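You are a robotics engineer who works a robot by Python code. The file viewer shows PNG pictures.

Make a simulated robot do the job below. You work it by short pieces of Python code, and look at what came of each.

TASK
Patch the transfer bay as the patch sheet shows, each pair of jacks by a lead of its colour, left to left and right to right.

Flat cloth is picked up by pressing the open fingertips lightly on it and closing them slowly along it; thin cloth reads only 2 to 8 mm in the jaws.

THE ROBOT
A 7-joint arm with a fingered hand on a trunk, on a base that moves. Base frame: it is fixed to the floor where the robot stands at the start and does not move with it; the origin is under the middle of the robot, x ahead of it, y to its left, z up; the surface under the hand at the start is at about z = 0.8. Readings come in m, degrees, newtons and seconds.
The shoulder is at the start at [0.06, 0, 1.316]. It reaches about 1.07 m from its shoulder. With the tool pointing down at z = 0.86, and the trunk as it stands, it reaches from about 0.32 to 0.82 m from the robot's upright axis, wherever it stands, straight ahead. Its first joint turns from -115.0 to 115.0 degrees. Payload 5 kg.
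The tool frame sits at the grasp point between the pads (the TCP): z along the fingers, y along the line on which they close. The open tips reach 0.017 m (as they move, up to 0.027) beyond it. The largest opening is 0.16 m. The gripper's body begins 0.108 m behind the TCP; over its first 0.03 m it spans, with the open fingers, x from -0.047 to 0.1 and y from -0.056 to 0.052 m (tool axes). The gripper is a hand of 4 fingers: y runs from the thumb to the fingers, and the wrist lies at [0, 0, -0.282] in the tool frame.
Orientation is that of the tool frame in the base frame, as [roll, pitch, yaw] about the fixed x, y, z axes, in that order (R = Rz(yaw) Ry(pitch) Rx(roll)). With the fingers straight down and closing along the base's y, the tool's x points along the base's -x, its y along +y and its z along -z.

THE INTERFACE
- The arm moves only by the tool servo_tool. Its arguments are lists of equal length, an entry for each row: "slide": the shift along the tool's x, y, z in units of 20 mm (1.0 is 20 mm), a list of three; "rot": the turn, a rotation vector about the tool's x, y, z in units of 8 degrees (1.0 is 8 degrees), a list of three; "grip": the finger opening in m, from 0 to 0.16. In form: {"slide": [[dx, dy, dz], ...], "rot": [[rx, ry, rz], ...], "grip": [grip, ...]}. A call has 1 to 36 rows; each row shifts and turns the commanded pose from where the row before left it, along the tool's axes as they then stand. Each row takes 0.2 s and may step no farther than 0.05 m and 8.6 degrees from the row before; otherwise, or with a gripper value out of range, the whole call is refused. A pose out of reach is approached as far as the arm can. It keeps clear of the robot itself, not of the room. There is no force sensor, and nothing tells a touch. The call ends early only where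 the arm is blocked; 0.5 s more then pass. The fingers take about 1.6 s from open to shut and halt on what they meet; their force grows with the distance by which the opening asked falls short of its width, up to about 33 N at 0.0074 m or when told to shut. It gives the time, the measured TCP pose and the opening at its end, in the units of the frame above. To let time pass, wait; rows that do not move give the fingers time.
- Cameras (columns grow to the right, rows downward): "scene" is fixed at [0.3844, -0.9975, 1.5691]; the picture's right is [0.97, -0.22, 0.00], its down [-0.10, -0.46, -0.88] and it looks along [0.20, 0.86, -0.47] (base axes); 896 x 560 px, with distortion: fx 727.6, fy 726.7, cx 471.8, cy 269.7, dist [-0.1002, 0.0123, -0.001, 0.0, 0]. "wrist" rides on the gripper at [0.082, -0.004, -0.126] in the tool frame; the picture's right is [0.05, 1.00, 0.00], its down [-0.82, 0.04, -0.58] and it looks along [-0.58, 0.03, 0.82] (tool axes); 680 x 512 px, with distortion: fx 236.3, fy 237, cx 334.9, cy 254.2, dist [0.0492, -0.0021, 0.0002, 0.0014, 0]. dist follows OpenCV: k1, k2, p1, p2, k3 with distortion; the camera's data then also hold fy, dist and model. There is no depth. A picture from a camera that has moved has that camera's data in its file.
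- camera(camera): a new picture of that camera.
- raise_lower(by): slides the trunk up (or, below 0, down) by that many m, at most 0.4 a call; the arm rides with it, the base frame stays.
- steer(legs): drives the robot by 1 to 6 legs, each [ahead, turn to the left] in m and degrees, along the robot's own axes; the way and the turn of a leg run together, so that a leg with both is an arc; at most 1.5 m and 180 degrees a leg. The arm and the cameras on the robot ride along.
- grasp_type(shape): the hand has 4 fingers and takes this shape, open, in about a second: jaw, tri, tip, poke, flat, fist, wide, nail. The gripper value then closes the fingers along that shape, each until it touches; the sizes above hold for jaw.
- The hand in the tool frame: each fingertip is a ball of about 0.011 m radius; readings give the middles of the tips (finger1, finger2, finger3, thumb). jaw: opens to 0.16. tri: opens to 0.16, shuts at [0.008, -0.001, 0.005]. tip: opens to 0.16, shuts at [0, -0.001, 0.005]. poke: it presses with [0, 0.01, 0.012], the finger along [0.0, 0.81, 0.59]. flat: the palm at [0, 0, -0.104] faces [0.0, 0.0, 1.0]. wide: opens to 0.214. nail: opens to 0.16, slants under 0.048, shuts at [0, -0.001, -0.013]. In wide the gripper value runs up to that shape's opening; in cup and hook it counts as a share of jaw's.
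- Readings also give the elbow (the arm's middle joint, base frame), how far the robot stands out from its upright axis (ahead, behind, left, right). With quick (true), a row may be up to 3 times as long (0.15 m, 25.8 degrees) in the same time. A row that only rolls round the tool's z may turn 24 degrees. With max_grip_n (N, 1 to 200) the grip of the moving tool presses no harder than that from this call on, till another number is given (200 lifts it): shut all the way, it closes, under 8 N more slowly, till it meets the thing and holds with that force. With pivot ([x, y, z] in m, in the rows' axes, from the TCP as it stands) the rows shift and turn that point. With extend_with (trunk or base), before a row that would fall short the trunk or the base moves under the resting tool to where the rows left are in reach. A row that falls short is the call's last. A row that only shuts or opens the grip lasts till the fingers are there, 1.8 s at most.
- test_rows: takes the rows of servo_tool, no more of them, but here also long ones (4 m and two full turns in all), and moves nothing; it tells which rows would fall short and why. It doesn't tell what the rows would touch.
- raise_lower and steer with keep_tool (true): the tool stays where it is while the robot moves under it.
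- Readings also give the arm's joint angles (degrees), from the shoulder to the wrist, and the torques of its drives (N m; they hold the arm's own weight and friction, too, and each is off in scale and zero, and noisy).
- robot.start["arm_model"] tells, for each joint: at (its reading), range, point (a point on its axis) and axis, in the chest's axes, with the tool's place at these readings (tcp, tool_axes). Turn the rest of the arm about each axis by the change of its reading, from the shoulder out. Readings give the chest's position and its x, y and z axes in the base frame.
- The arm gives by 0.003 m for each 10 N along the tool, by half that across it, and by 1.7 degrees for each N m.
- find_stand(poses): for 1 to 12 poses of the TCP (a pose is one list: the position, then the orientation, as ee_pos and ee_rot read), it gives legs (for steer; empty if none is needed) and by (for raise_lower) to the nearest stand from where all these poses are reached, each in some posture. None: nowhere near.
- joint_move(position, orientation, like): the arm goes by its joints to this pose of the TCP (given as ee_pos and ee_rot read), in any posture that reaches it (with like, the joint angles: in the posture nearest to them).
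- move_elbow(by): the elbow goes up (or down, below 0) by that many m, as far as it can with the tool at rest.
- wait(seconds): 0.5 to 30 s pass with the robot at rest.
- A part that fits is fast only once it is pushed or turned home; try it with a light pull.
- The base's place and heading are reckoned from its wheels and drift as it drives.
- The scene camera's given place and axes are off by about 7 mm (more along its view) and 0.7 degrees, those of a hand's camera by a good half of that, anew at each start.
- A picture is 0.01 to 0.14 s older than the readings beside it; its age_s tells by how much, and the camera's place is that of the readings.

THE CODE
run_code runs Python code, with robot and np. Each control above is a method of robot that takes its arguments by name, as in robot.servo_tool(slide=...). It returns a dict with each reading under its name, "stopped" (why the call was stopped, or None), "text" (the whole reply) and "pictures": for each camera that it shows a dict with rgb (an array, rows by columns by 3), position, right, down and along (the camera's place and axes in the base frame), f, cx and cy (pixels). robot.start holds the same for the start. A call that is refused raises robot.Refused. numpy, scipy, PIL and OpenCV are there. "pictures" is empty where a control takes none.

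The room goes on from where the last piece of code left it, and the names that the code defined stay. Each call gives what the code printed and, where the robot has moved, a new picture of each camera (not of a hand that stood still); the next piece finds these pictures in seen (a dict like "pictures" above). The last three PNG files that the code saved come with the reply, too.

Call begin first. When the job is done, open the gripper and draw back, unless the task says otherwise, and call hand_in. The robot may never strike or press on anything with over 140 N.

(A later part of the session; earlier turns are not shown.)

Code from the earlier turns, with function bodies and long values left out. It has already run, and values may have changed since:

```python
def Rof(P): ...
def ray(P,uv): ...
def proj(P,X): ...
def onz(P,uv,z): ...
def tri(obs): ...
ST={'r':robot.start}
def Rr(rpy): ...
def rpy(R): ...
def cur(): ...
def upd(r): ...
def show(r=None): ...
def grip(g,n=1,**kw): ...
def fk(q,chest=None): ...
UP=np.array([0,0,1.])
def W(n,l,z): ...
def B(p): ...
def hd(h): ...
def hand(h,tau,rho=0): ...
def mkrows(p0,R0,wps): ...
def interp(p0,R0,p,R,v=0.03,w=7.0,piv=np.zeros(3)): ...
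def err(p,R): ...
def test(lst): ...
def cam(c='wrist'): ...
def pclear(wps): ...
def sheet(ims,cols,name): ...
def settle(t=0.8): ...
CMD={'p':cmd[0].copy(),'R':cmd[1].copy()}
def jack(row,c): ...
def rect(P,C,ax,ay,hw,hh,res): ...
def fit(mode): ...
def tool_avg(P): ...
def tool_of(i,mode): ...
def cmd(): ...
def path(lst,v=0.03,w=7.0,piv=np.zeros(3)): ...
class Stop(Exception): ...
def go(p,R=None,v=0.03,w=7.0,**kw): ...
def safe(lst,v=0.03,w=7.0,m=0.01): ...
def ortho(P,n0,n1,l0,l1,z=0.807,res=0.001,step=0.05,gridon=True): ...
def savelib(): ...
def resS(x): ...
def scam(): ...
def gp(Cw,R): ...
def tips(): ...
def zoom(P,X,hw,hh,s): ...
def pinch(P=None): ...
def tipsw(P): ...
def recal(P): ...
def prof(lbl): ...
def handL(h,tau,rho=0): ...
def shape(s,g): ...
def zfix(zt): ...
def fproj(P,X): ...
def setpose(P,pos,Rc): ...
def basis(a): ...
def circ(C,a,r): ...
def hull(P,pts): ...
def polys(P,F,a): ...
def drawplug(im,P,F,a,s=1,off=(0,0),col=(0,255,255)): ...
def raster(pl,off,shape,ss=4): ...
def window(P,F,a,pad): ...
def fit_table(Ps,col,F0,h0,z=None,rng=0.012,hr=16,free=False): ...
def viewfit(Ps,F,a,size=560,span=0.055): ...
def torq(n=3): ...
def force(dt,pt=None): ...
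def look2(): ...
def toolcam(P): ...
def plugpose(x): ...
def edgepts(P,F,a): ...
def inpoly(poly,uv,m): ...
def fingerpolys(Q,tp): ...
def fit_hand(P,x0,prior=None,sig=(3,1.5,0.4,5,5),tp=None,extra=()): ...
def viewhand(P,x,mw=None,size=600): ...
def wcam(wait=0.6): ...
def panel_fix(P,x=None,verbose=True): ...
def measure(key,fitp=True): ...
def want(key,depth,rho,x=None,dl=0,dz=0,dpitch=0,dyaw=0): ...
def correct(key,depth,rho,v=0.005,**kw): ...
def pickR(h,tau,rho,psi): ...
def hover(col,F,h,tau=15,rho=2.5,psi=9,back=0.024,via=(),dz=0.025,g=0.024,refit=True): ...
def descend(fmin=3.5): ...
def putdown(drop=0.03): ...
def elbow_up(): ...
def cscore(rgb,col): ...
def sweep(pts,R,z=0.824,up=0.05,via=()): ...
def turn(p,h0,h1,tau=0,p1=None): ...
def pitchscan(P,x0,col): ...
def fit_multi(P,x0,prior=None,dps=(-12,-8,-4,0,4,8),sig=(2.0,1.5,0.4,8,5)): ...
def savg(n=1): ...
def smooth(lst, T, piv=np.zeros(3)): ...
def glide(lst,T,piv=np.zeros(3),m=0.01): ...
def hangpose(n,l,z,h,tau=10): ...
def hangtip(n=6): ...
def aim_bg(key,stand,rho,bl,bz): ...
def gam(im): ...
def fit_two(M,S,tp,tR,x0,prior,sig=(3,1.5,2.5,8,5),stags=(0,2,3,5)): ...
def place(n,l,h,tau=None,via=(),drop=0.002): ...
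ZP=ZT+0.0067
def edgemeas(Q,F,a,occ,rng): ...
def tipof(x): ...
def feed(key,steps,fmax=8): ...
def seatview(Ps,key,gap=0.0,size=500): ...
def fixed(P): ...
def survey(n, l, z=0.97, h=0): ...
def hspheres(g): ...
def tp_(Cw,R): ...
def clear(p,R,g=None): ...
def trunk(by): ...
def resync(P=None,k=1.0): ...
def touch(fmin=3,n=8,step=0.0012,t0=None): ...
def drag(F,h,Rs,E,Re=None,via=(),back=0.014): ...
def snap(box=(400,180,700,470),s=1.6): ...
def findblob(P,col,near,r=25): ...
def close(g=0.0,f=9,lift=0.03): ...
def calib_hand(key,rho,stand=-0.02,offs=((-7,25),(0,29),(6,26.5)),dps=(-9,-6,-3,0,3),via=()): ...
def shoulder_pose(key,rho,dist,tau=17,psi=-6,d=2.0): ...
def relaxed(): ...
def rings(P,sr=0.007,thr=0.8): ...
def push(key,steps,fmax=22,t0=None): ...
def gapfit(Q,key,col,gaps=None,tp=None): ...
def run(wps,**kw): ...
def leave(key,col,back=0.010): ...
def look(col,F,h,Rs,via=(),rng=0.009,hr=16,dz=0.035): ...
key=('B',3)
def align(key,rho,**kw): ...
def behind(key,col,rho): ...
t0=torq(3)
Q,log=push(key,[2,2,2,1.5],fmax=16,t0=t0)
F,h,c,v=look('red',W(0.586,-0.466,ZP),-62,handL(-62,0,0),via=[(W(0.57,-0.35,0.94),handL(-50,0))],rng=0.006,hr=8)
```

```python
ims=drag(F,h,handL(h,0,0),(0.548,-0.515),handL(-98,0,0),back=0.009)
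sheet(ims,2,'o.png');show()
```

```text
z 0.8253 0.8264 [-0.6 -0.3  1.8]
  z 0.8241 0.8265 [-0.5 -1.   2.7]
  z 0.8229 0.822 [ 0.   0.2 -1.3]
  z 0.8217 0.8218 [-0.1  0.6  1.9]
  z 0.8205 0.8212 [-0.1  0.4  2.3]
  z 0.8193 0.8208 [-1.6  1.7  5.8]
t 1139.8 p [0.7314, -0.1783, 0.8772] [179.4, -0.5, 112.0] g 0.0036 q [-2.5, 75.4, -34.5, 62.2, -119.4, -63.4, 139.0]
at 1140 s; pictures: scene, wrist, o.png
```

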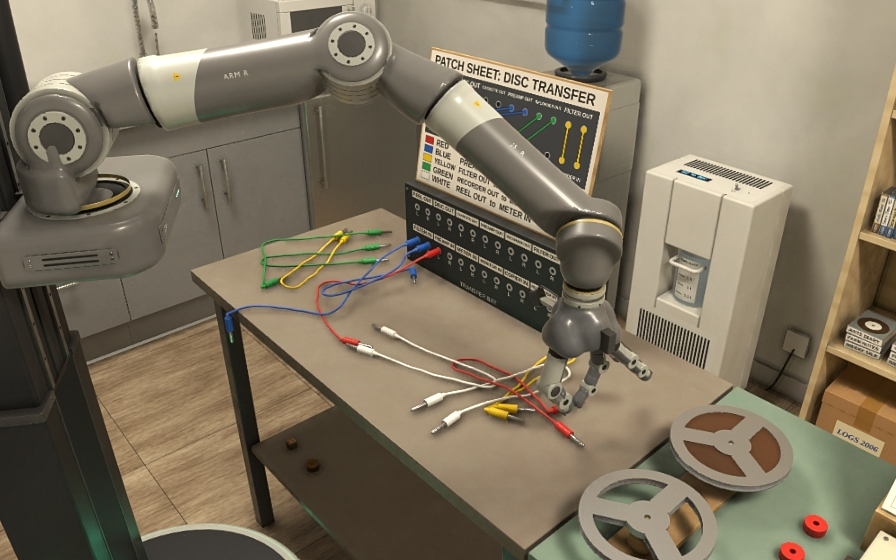

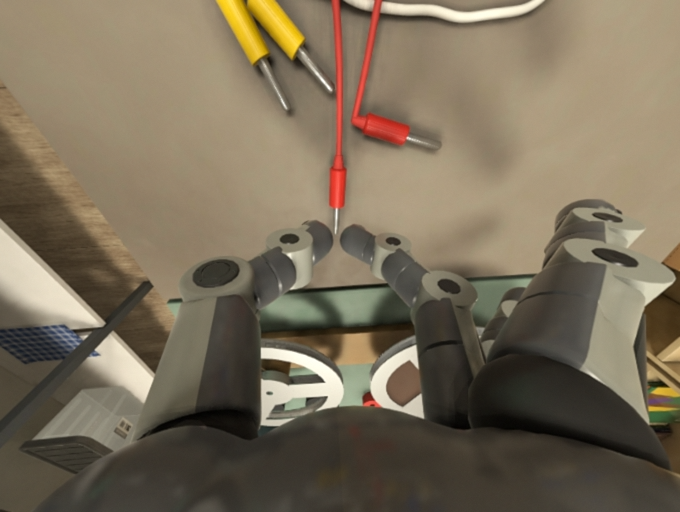

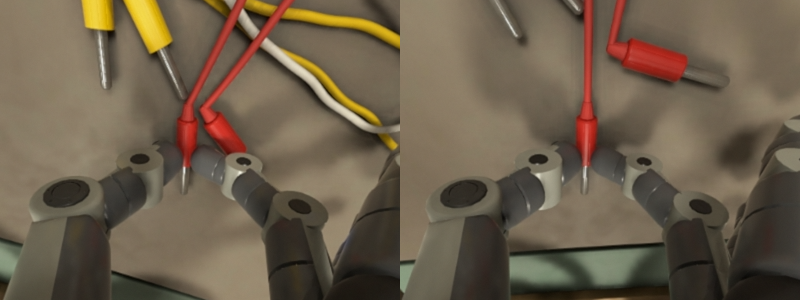

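```python
print([j['range'] for j in robot.start['arm_model']['joints']] if 'joints' in robot.start['arm_model'] else robot.start['arm_model'].keys())
P=wcam(0);F,h,c,a=fit_table([P],'red',W(0.547,-0.52,ZP),-98);print(B(F),h,c)
elbow_up();resync()
v=hover('red',F,h,tau=10,rho=3,psi=0,back=0.018)
sheet(v,1,'v.png');show()
lift=[hangpose(0.555,-0.37,1.0,-95),hangpose(0.55,-0.30,1.2,-90),hangpose(0.55,-0.30,1.42,-90)]
print(test(lift))
```

```text
dict_keys(['at', 'range', 'point', 'axis', 'slides', 'tcp', 'tool_axes'])
[ 0.5486 -0.5197  0.8072] -96.55091920594572 -1.4738368733216922
fit [ 0.5482 -0.5183  0.8072] -96.8 -1.2 shift [-0.3785  1.336   0.    ] off [-0.7954  1.5604 -1.7598] [-2.3, 73.2, -22.5, 72.1, -141.8, -36.6, 139.1]
t 1147.5 p [0.7284, -0.164, 0.8245] [176.5, 9.4, 112.7] g 0.0234 q [-2.3, 73.2, -22.5, 72.1, -141.8, -36.6, 139.1]
every row is in reach
fingertips at the last pose, as now bent (base frame): [[0.757, 0.036, 1.416], [0.685, -0.04, 1.42], [0.789, -0.014, 1.428], [0.644, -0.063, 1.421]]
at 1148 s; pictures: scene, wrist, v.png
```

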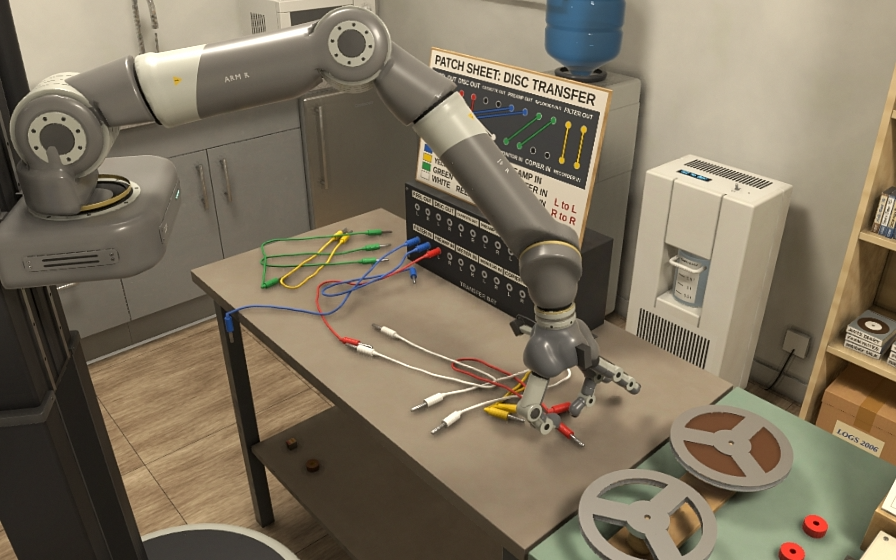

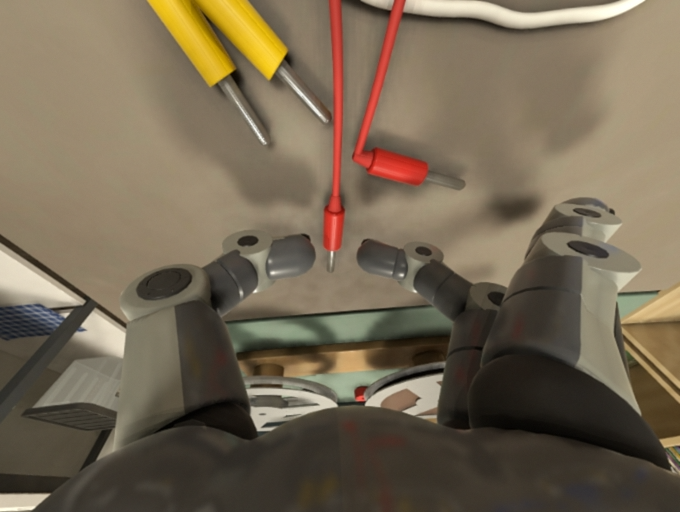

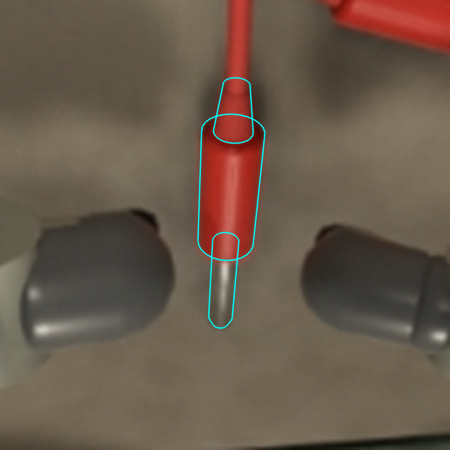

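```python
print(robot.start['arm_model']['range'])
v=descend();v+=close(lift=0.03);sheet(v,3,'v.png')
ims=[]
if ST['r']['grip_width']>0.002:
    glide([lift[0]],4);settle(0.5);ims.append(snap((330,200,650,480),1.8))
    glide([hangpose(0.55,-0.32,1.10,-92)],3);settle(0.5);ims.append(snap((330,200,650,480),1.8))
    sheet(ims,2,'o.png')
show()
```

```text
[[-112.0, 112.0], [-18.0, 155.0], [-147.0, 147.0], [2.0, 147.0], [-164.0, 164.0], [-164.0, 164.0], [-172.0, 172.0]]
  z 0.8157 cmd 0.8145 f [ 0.1  0.1 -0.1]
  z 0.8146 cmd 0.8133 f [ 0.3 -0.   0.2]
  z 0.8133 cmd 0.8121 f [-0.1  0.3  0.3]
  z 0.8137 cmd 0.8109 f [0.2 0.6 0.7]
  z 0.8124 cmd 0.8097 f [-0.4  0.6  2.4]
  z 0.8125 cmd 0.8085 f [-0.1 -0.2  4.7]
pinch-aim [ 2.  -0.3 -1. ]
  cands [(48.9, 19.4, 8.4), (48.7, 19.4, 8.4), (21.4, 19.4, 17.0)]
width 0.0076 0.0061 x [19.42 -0.96  5.94  8.43  0.1 ] {0: (2.0, -0.3), 1: (4.0, 0.58), 2: (14.6, -0.02), 3: (11.0, -0.2), 4: (6.0, -0.25), 5: (7.0, 0.16)}
t 1173.7 p [0.6733, -0.0776, 1.0892] [179.6, 9.8, 117.7] g 0.0038 q [-26.6, 44.5, -42.9, 93.2, -137.0, -56.5, 143.7]
at 1174 s; pictures: scene, wrist, v.png, o.png
```

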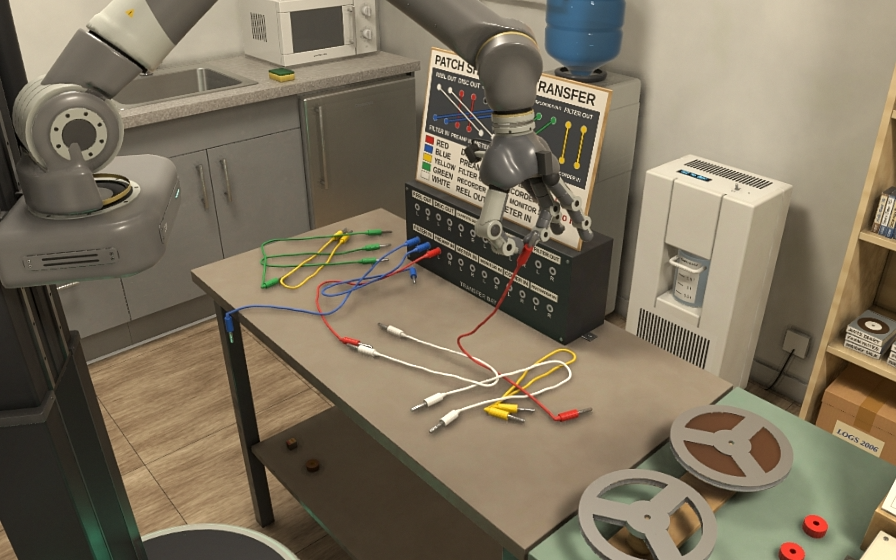

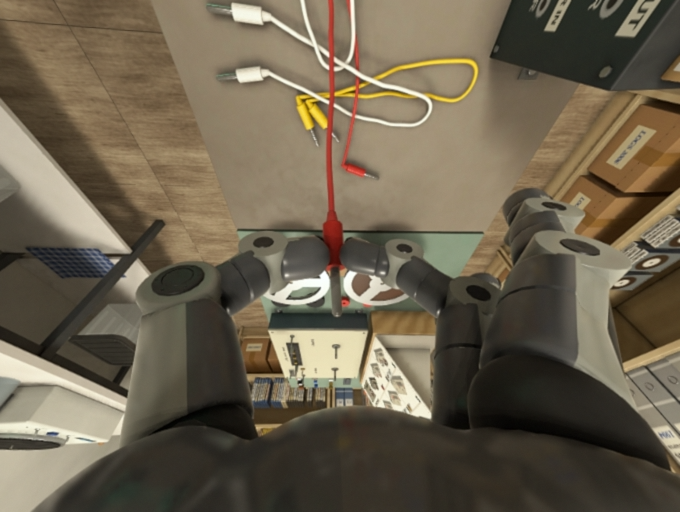

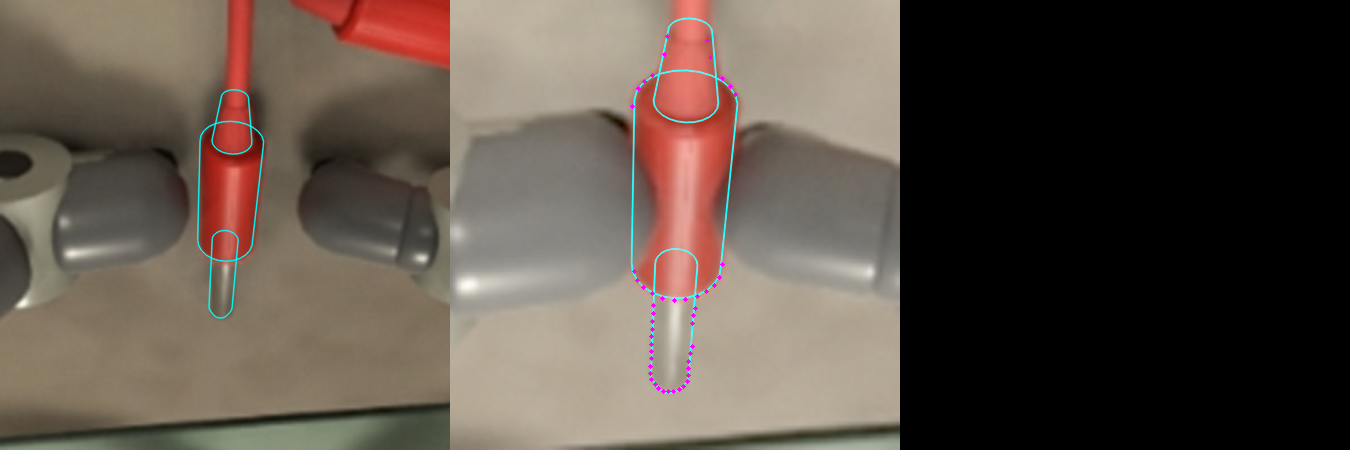

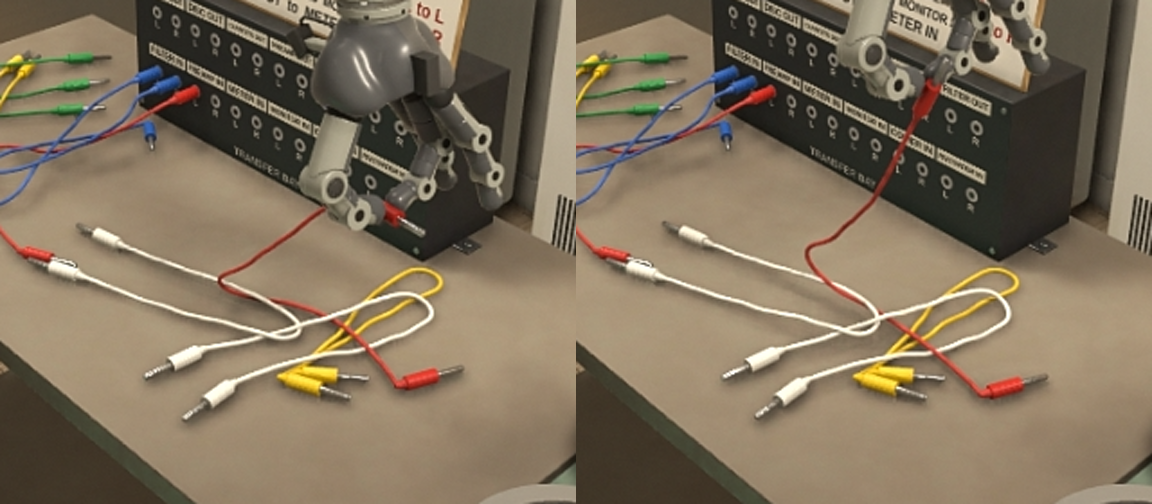

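```python
ims=[]
for n,l,z,T in((0.54,-0.29,1.22,3),(0.535,-0.26,1.32,3),(0.53,-0.25,1.41,3)):
    glide([gp(W(n,l,z),handL(-85,10))],T);settle(0.5);ims.append(snap((330,200,650,480),1.8));print(ST['r']['grip_width'])
sheet(ims,3,'o.png');show()
```

```text
0.004
0.0044
0.0033
t 1185.8 p [0.5838, 0.04, 1.3977] [179.8, 9.9, 124.8] g 0.0033 q [-65.9, 27.0, -80.0, 85.3, -129.6, -98.9, 162.9]
at 1186 s; pictures: scene, wrist, o.png
```

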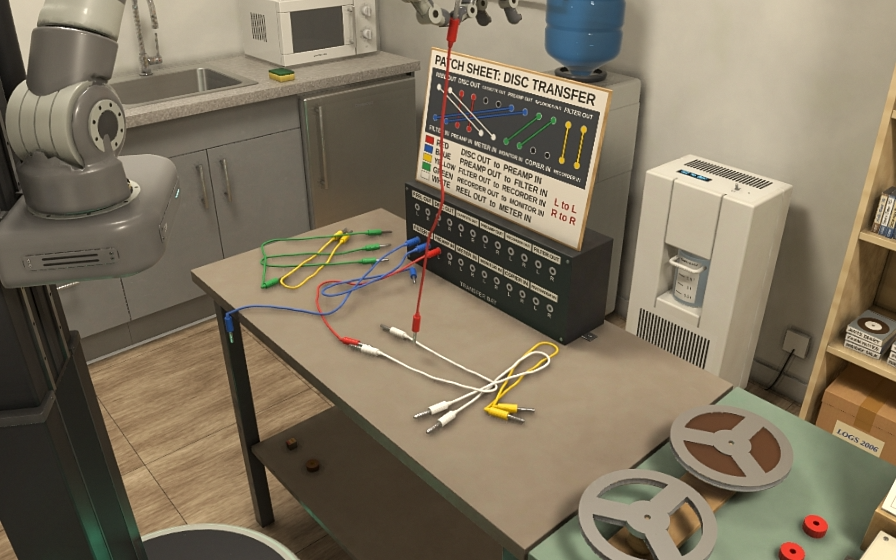

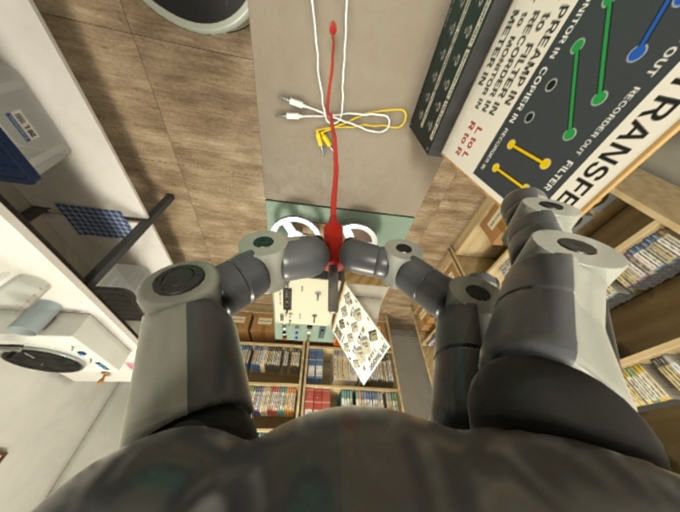

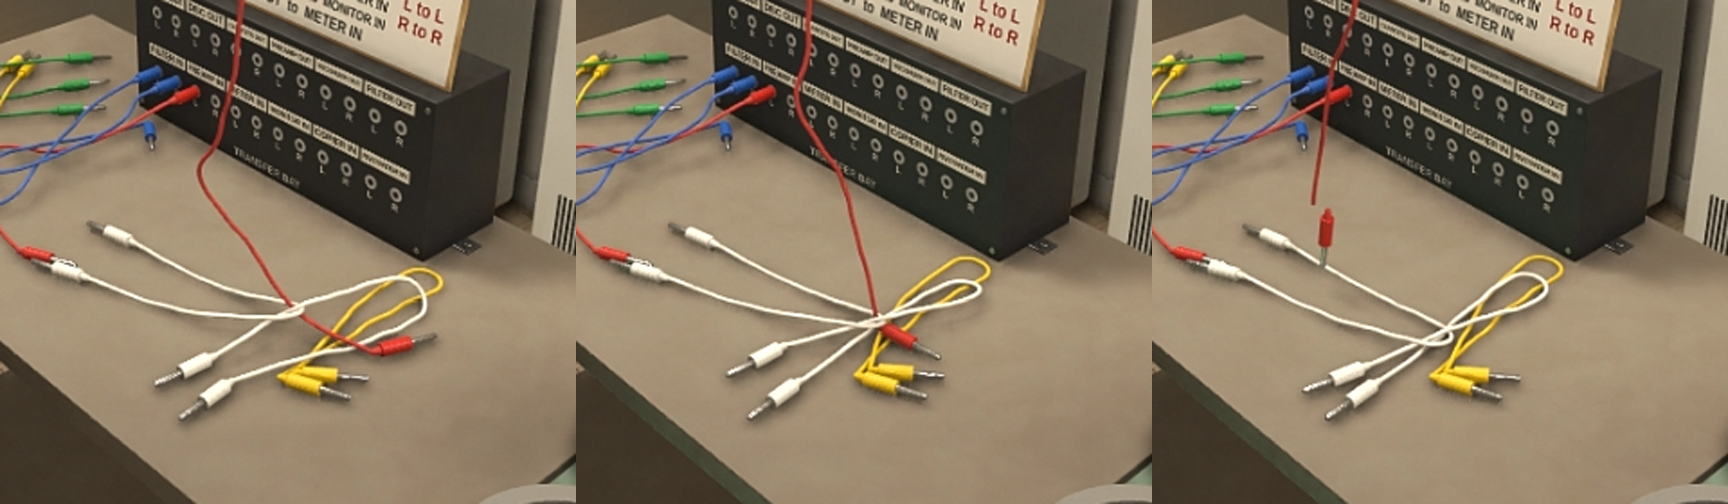

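```python
A=gp(W(0.58,-0.45,1.40),handL(-10,22))
print(test([gp(W(0.55,-0.35,1.41),handL(-45,16)),A]))
lay=[gp(W(0.585,-0.42,1.35),handL(-5,22)),gp(W(0.595,-0.33,1.28),handL(0,20)),gp(W(0.61,-0.20,1.16),handL(5,18)),gp(W(0.63,-0.10,1.02),handL(10,15)),gp(W(0.645,-0.09,0.93),handL(10,15))]
print(test([gp(W(0.55,-0.35,1.41),handL(-45,16)),A]+lay))
glide([gp(W(0.55,-0.35,1.41),handL(-45,16)),A],7);settle(3);show()
```

```text
every row is in reach
fingertips at the last pose, as now bent (base frame): [[0.671, -0.013, 1.377], [0.725, -0.092, 1.399], [0.723, 0.006, 1.4], [0.733, -0.119, 1.401]]
every row is in reach
fingertips at the last pose, as now bent (base frame): [[0.52, 0.307, 0.911], [0.6, 0.252, 0.93], [0.565, 0.344, 0.927], [0.617, 0.23, 0.932]]
t 1199.9 p [0.7304, -0.1028, 1.3867] [179.8, 22.2, -160.4] g 0.0034 q [-18.6, 31.3, -52.3, 70.7, -112.0, -89.3, 64.5]
at 1200 s; pictures: scene, wrist
```

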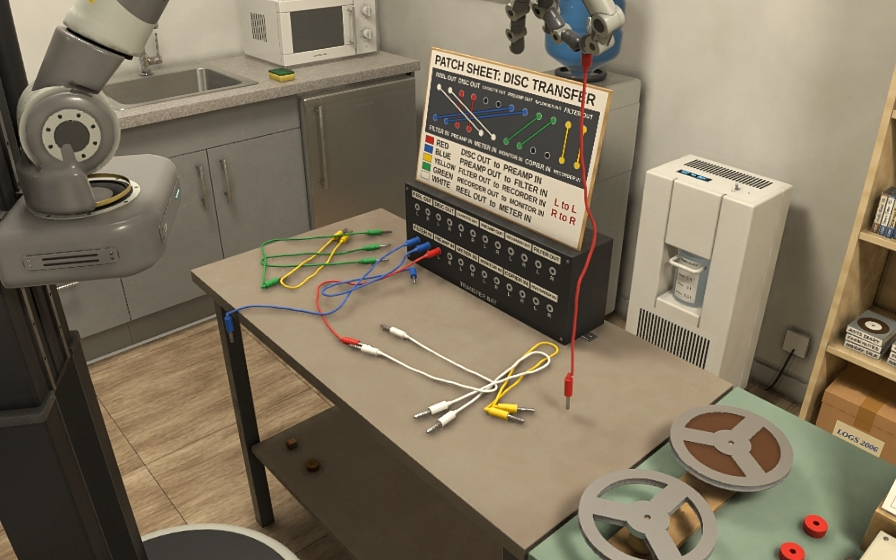

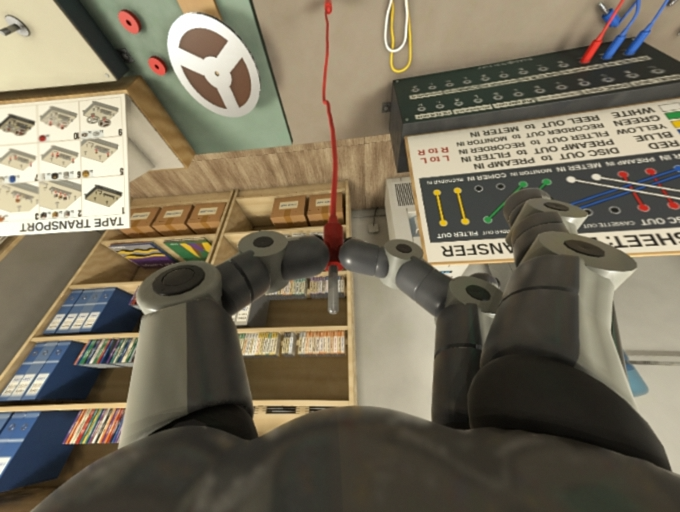

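```python
ims=[]
glide(lay[:2],3);settle(0.5);ims.append(snap((330,200,690,480),1.6))
glide(lay[2:3],2.5);settle(0.5);ims.append(snap((330,200,690,480),1.6))
glide(lay[3:4],2.5);settle(0.5);ims.append(snap((330,200,690,480),1.6))
sheet(ims,3,'o.png');show()
```

```text
t 1214.5 p [0.598, 0.2263, 1.0103] [179.7, 15.5, -140.4] g 0.0033 q [-49.4, 42.9, -36.2, 110.0, -108.6, -37.3, 30.7]
at 1214 s; pictures: scene, wrist, o.png
```

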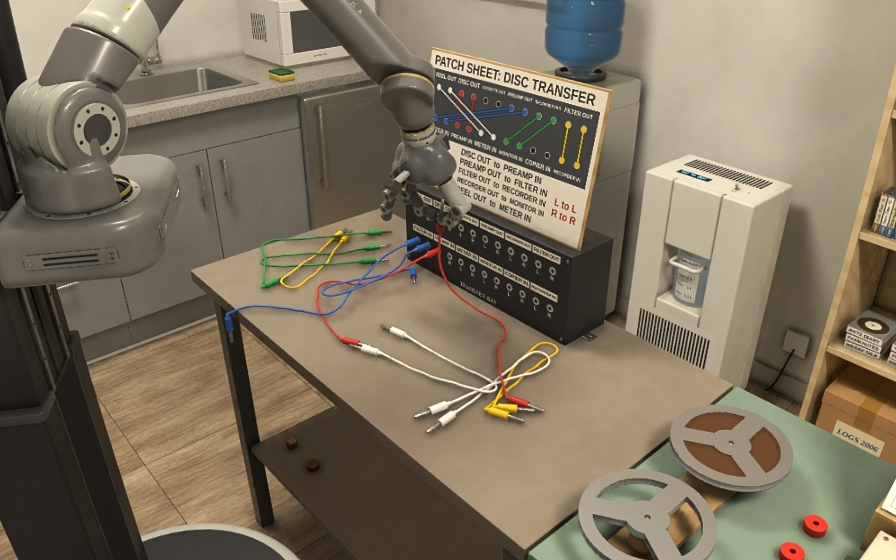

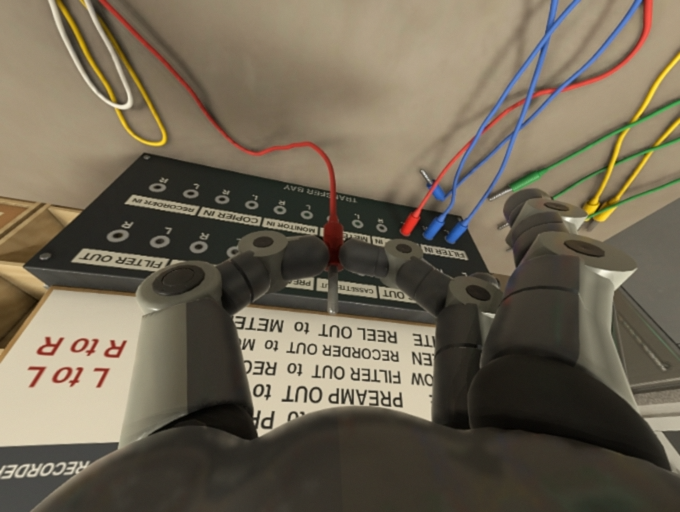

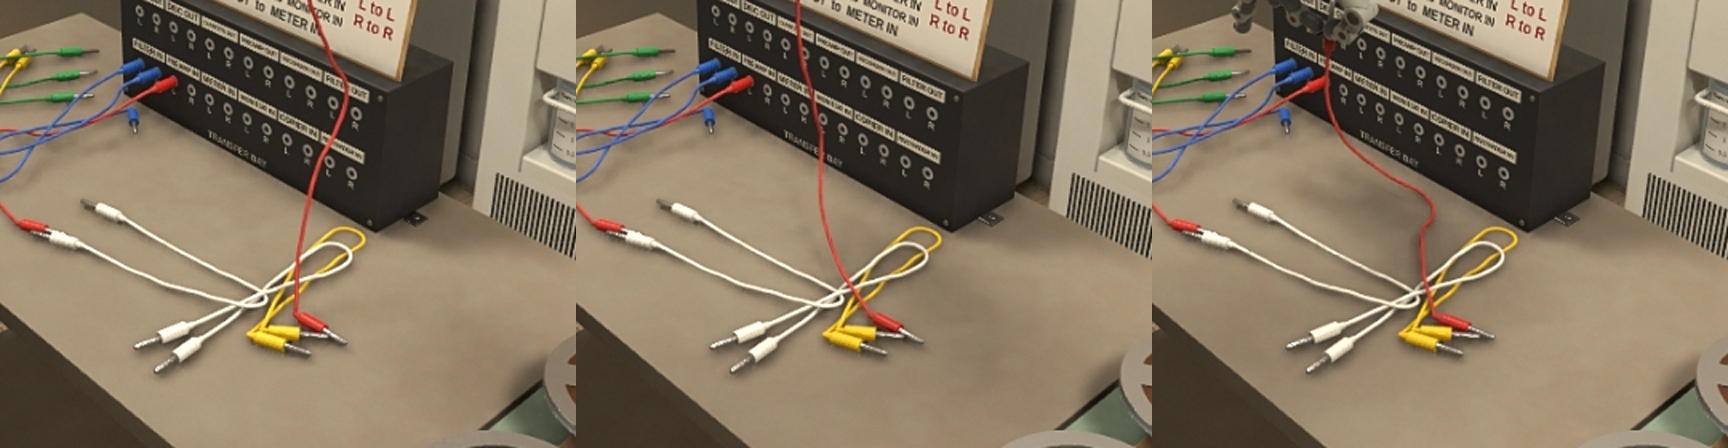

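```python
ims=[]
glide([gp(W(0.57,-0.10,0.93),handL(10,15,3)),gp(W(0.555,-0.11,0.875),handL(10,15,4))],4,m=0.003);P=wcam();resync(P,0.8);ims.append(snap((330,200,690,480),1.6))
glide([gp(W(0.60,-0.125,0.838),handL(8,15,4)),gp(W(0.64,-0.135,0.824),handL(5,15,4))],4,m=0.002);P=wcam();ims.append(snap((330,200,690,480),1.6));print(B(pinch(P)))
sheet(ims,2,'o.png');show()
```

```text
Traceback (most recent call last):
  File "code111", line 4, in <module>
    glide([gp(W(0.60,-0.125,0.838),handL(8,15,4)),gp(W(0.64,-0.135,0.824),handL(5,15,4))],4,m=0.002);P=wcam();ims.append(snap((330,200,690,480),1.6));print(B(pinch(P)))
    ~~~~~^^^^^^^^^^^^^^^^^^^^^^^^^^^^^^^^^^^^^^^^^^^^^^^^^^^^^^^^^^^^^^^^^^^^^^^^^^^^^^^^^^^^^^^^^^^
  File "code47", line 12, in glide
    if not t.startswith('every') or c[0]<m: raise Stop(str(c)+t)
                                            ^^^^^^^^^^^^^^^^^^^^
Stop: (-0.0049, 's1/table')every row is in reach
fingertips at the last pose, as now bent (base frame): [[0.541, 0.273, 0.814], [0.617, 0.21, 0.825], [0.59, 0.305, 0.83], [0.632, 0.186, 0.826]]
at 1219 s; pictures: scene, wrist
```

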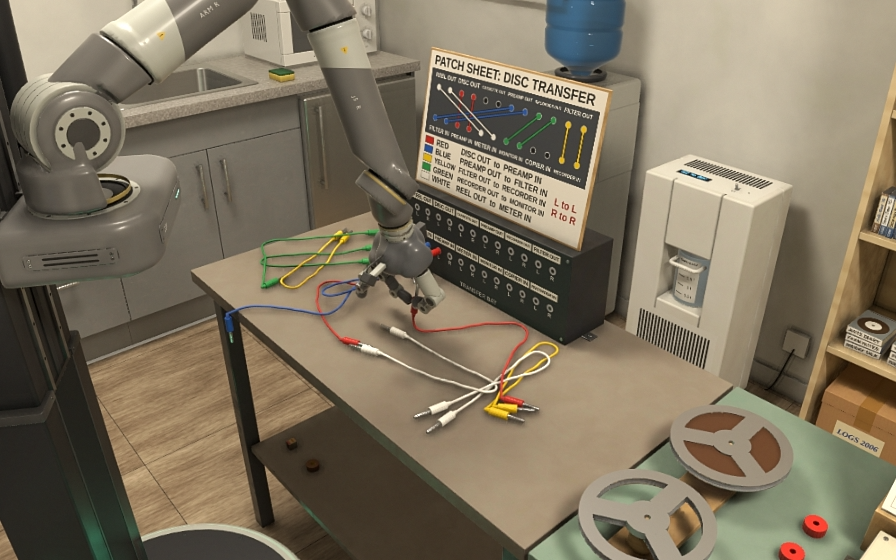

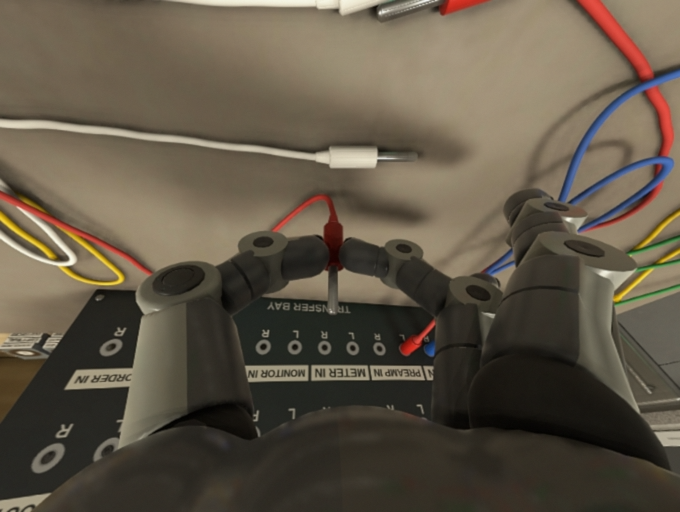

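```python
P=wcam(0);S=scam()
a=ortho(P,0.38,0.76,-0.40,0.15,res=0.0007);b=ortho(S,0.38,0.76,-0.40,0.15,res=0.0007)
sheet([gam(a),b],2,'o.png')
```

```text
at 1219 s; pictures: o.png
```

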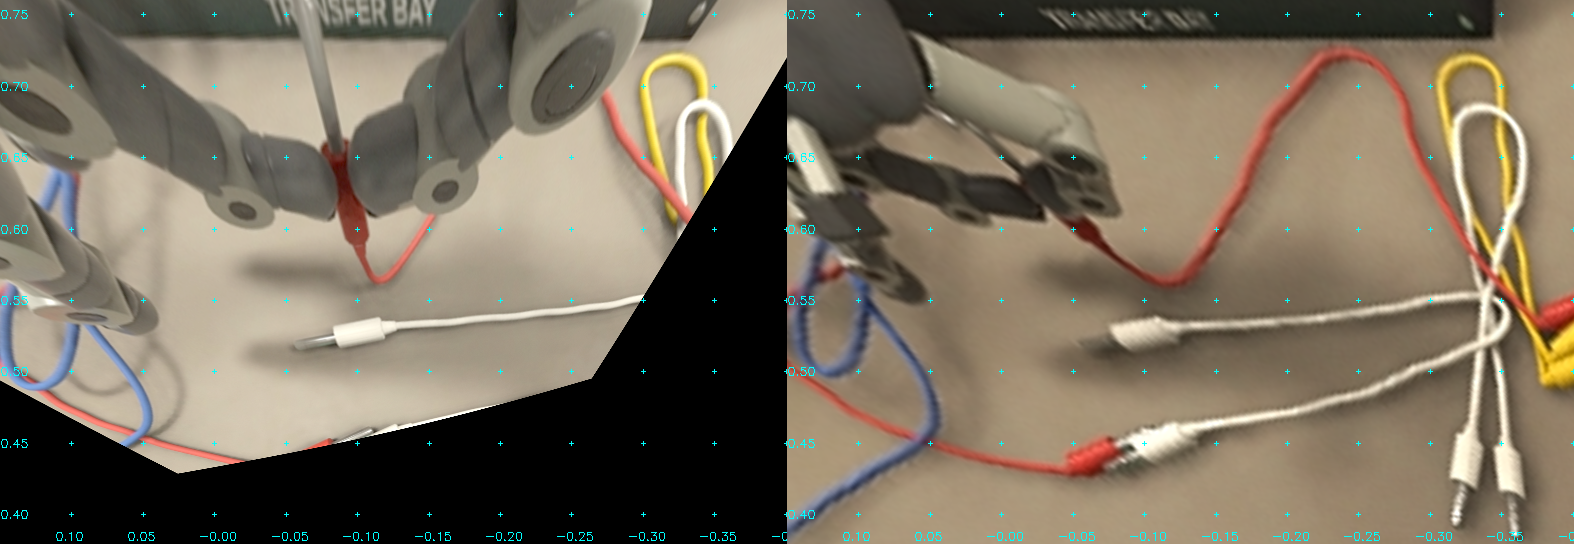

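```python
glide([gp(W(0.575,-0.125,0.848),handL(35,8,9)),gp(W(0.605,-0.10,0.832),handL(45,5,9)),gp(W(0.628,-0.08,0.822),handL(45,5,9))],5,m=0.002);P=wcam();print(B(pinch(P)))
ims=[P['rgb']]
grip(0.024,max_grip_n=200);go(CMD['p']+UP*0.03,v=0.008);P=wcam();ims.append(P['rgb'])
F,h,c,a=fit_table([P],'red',W(0.628,-0.08,ZP)+hd(45)*0.015,45,rng=0.015,hr=24);print(B(F),h,c)
sheet(ims,2,'o.png');sheet(viewfit([P],F,a,400),1,'v.png');show()
```

```text
[ 0.6285 -0.0775  0.8242]
[ 0.5938 -0.0845  0.8072] 50.88072303654998 -1.6917114511154037
t 1228.6 p [0.5798, 0.2467, 0.8431] [171.0, 5.4, -105.9] g 0.0237 q [-39.7, 67.3, -26.9, 87.1, -112.8, -53.1, 13.3]
at 1229 s; pictures: scene, wrist, o.png, v.png
```

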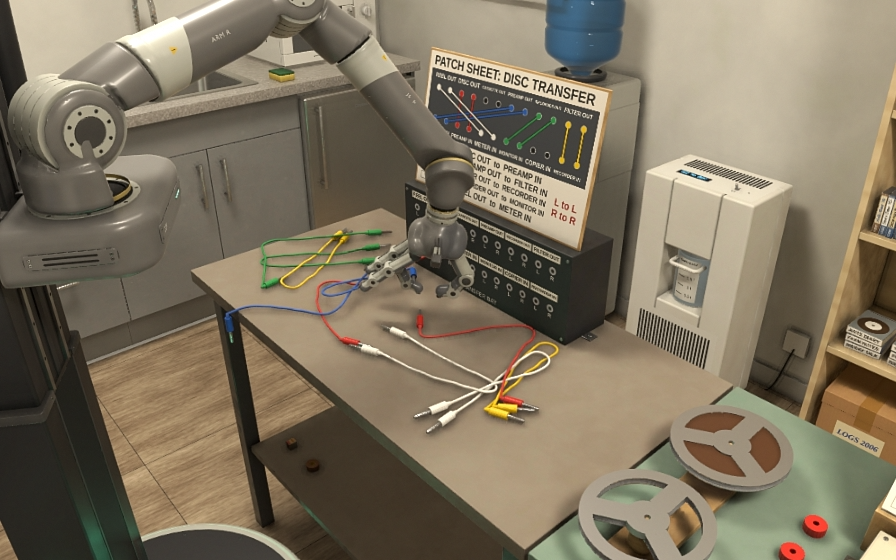

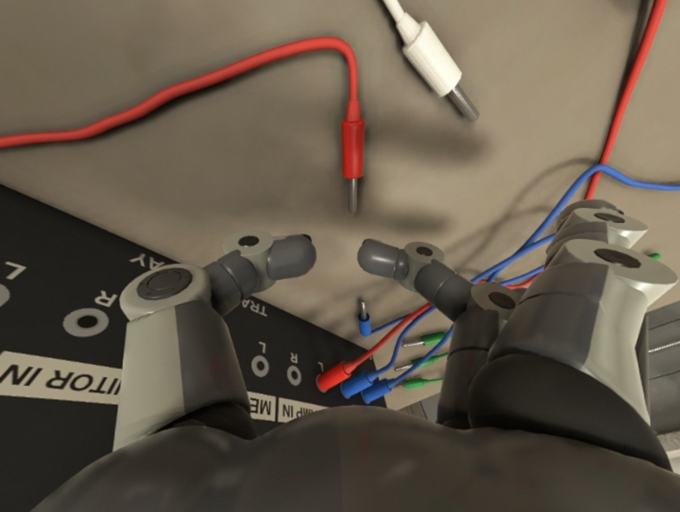

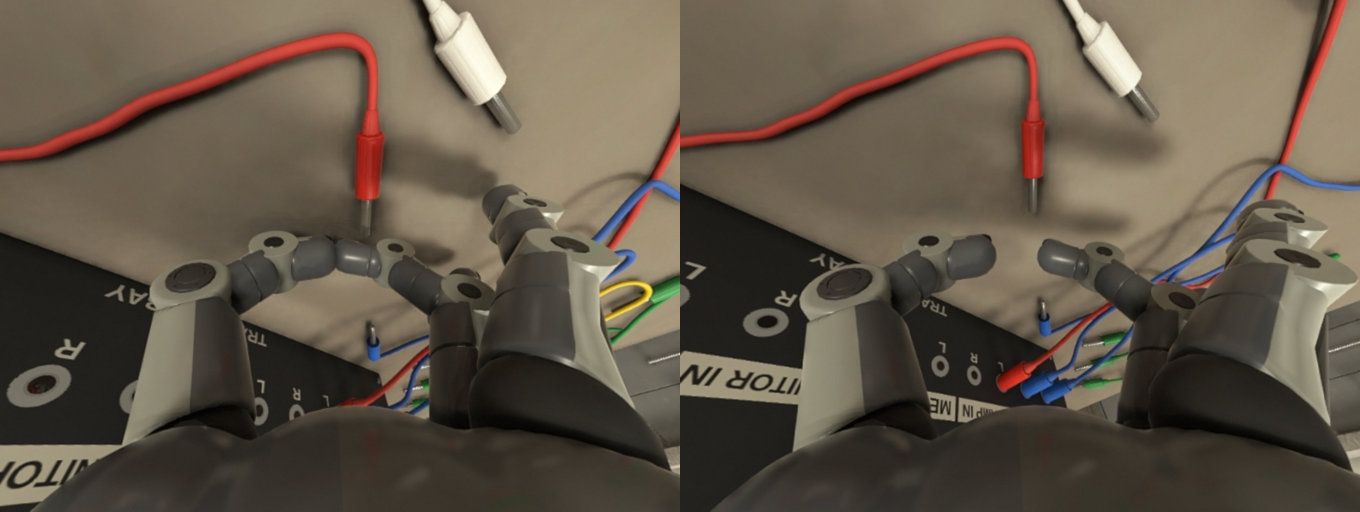

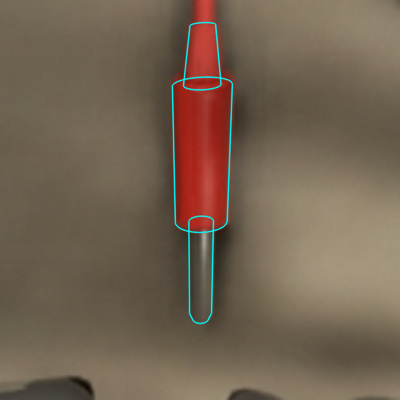

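```python
go(CMD['p']+UP*0.03,v=0.01);shape('tip',0.004)
F,h,c,v=look('red',F,h,handL(h,0,0),rng=0.006,hr=8)
if c<-0.6:
    ims=drag(F,h,handL(h,0,0),(0.648,-0.092),handL(30,0,0))
    P=wcam(0);F,h,c,a=fit_table([P],'red',W(0.648,-0.092,ZP)+hd(30)*0.01,30,rng=0.015,hr=24);print(B(F),h,c)
    v=hover('red',F,h,tau=15,rho=3,psi=8,back=0.027)
sheet(v,1,'v.png');show()
```

```text
look [ 0.5935 -0.0863  0.8072] 50.4 -1.42
  z 0.8253 0.8241 [-0.5 -0.2  1. ]
  z 0.8241 0.823 [-0.2  0.2  1.2]
  z 0.8229 0.8229 [-1.  -0.3  3.3]
[ 0.6579 -0.0885  0.8072] 15.292990302540794 -1.4629326278448285
fit [ 0.6575 -0.0882  0.8072] 14.8 -1.21 shift [-0.3436  0.2465  0.    ] off [ 0.5892  1.5529 -1.2117] [-34.6, 64.0, -20.2, 98.6, -91.4, -32.5, -2.8]
t 1258.9 p [0.5972, 0.2367, 0.8247] [176.6, 15.4, -127.5] g 0.023 q [-34.6, 64.0, -20.2, 98.6, -91.4, -32.5, -2.8]
at 1259 s; pictures: scene, wrist, v.png
```

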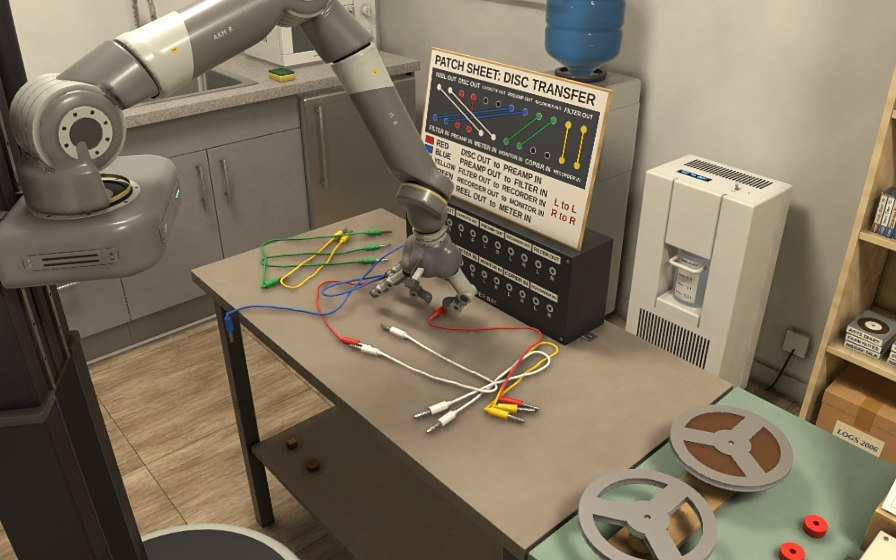

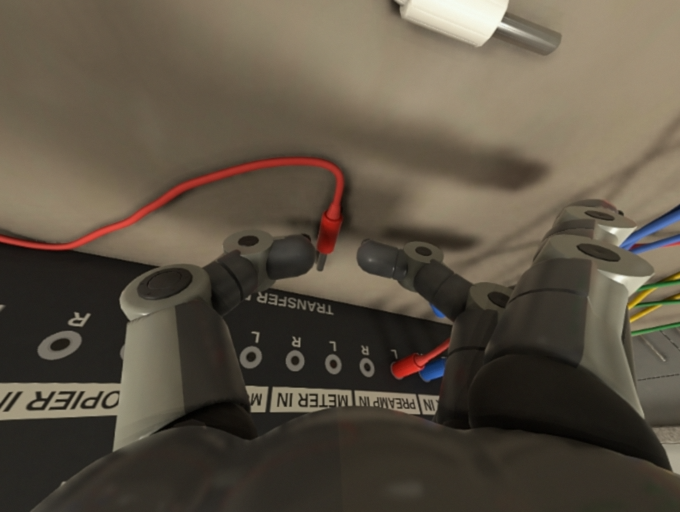

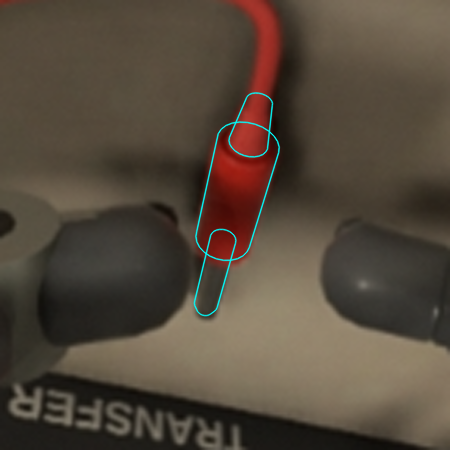

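```python
key=('B',4);rho=30;SKIP={key}
v=descend();v+=close(lift=0.035)
if ST['r']['grip_width']>0.002:
    safe([gp(W(0.635,-0.085,0.875),handL(15,14,22))],v=0.012,w=4,m=0.004)
    v+=calib_hand(key,rho,via=[gp(W(0.65,-0.02,0.895),handL(3,14,28))])
sheet(v,3,'v.png');show()
```

```text
z 0.8139 cmd 0.8145 f [ 0.2 -0.1 -1.2]
  z 0.8139 cmd 0.8133 f [ 0.5 -0.2  1.5]
  z 0.8133 cmd 0.8121 f [ 1.9 -1.   3.2]
  z 0.8133 cmd 0.8109 f [ 1.  -1.5  3.8]
pinch-aim [-0.3 -1.4 -0.2]
  cands [(52.1, 27.8, 14.6), (51.6, 27.6, 14.3), (47.4, 26.6, 11.6)]
width 0.0083 0.0057 x [27.77 -0.86  6.12 14.64 -4.7 ] {0: (6.0, -0.05), 1: (4.0, -0.2), 2: (17.7, 0.25), 3: (11.0, -0.04), 4: (3.0, 0.02), 5: (7.0, -0.2)}
  cands [(47.4, 27.6, 14.8), (47.3, 27.6, 14.8), (47.3, 27.6, 14.8), (30.2, 21.8, 0.9), (26.1, 24.9, 3.9)]
x [27.62 -1.06  6.   14.8  -4.1 ] {0: (6.0, -0.4), 1: (3.9, -0.48), 2: (18.0, 0.14), 3: (11.0, -0.39), 4: (2.0, -0.48), 5: (9.0, 0.06)} 0.0059
t 1280.9 p [0.5779, 0.3251, 0.898] [148.5, 15.4, -153.2] g 0.0059 q [-26.5, 59.2, -11.6, 96.6, -88.8, -51.1, 25.6]
at 1281 s; pictures: scene, wrist, v.png
```

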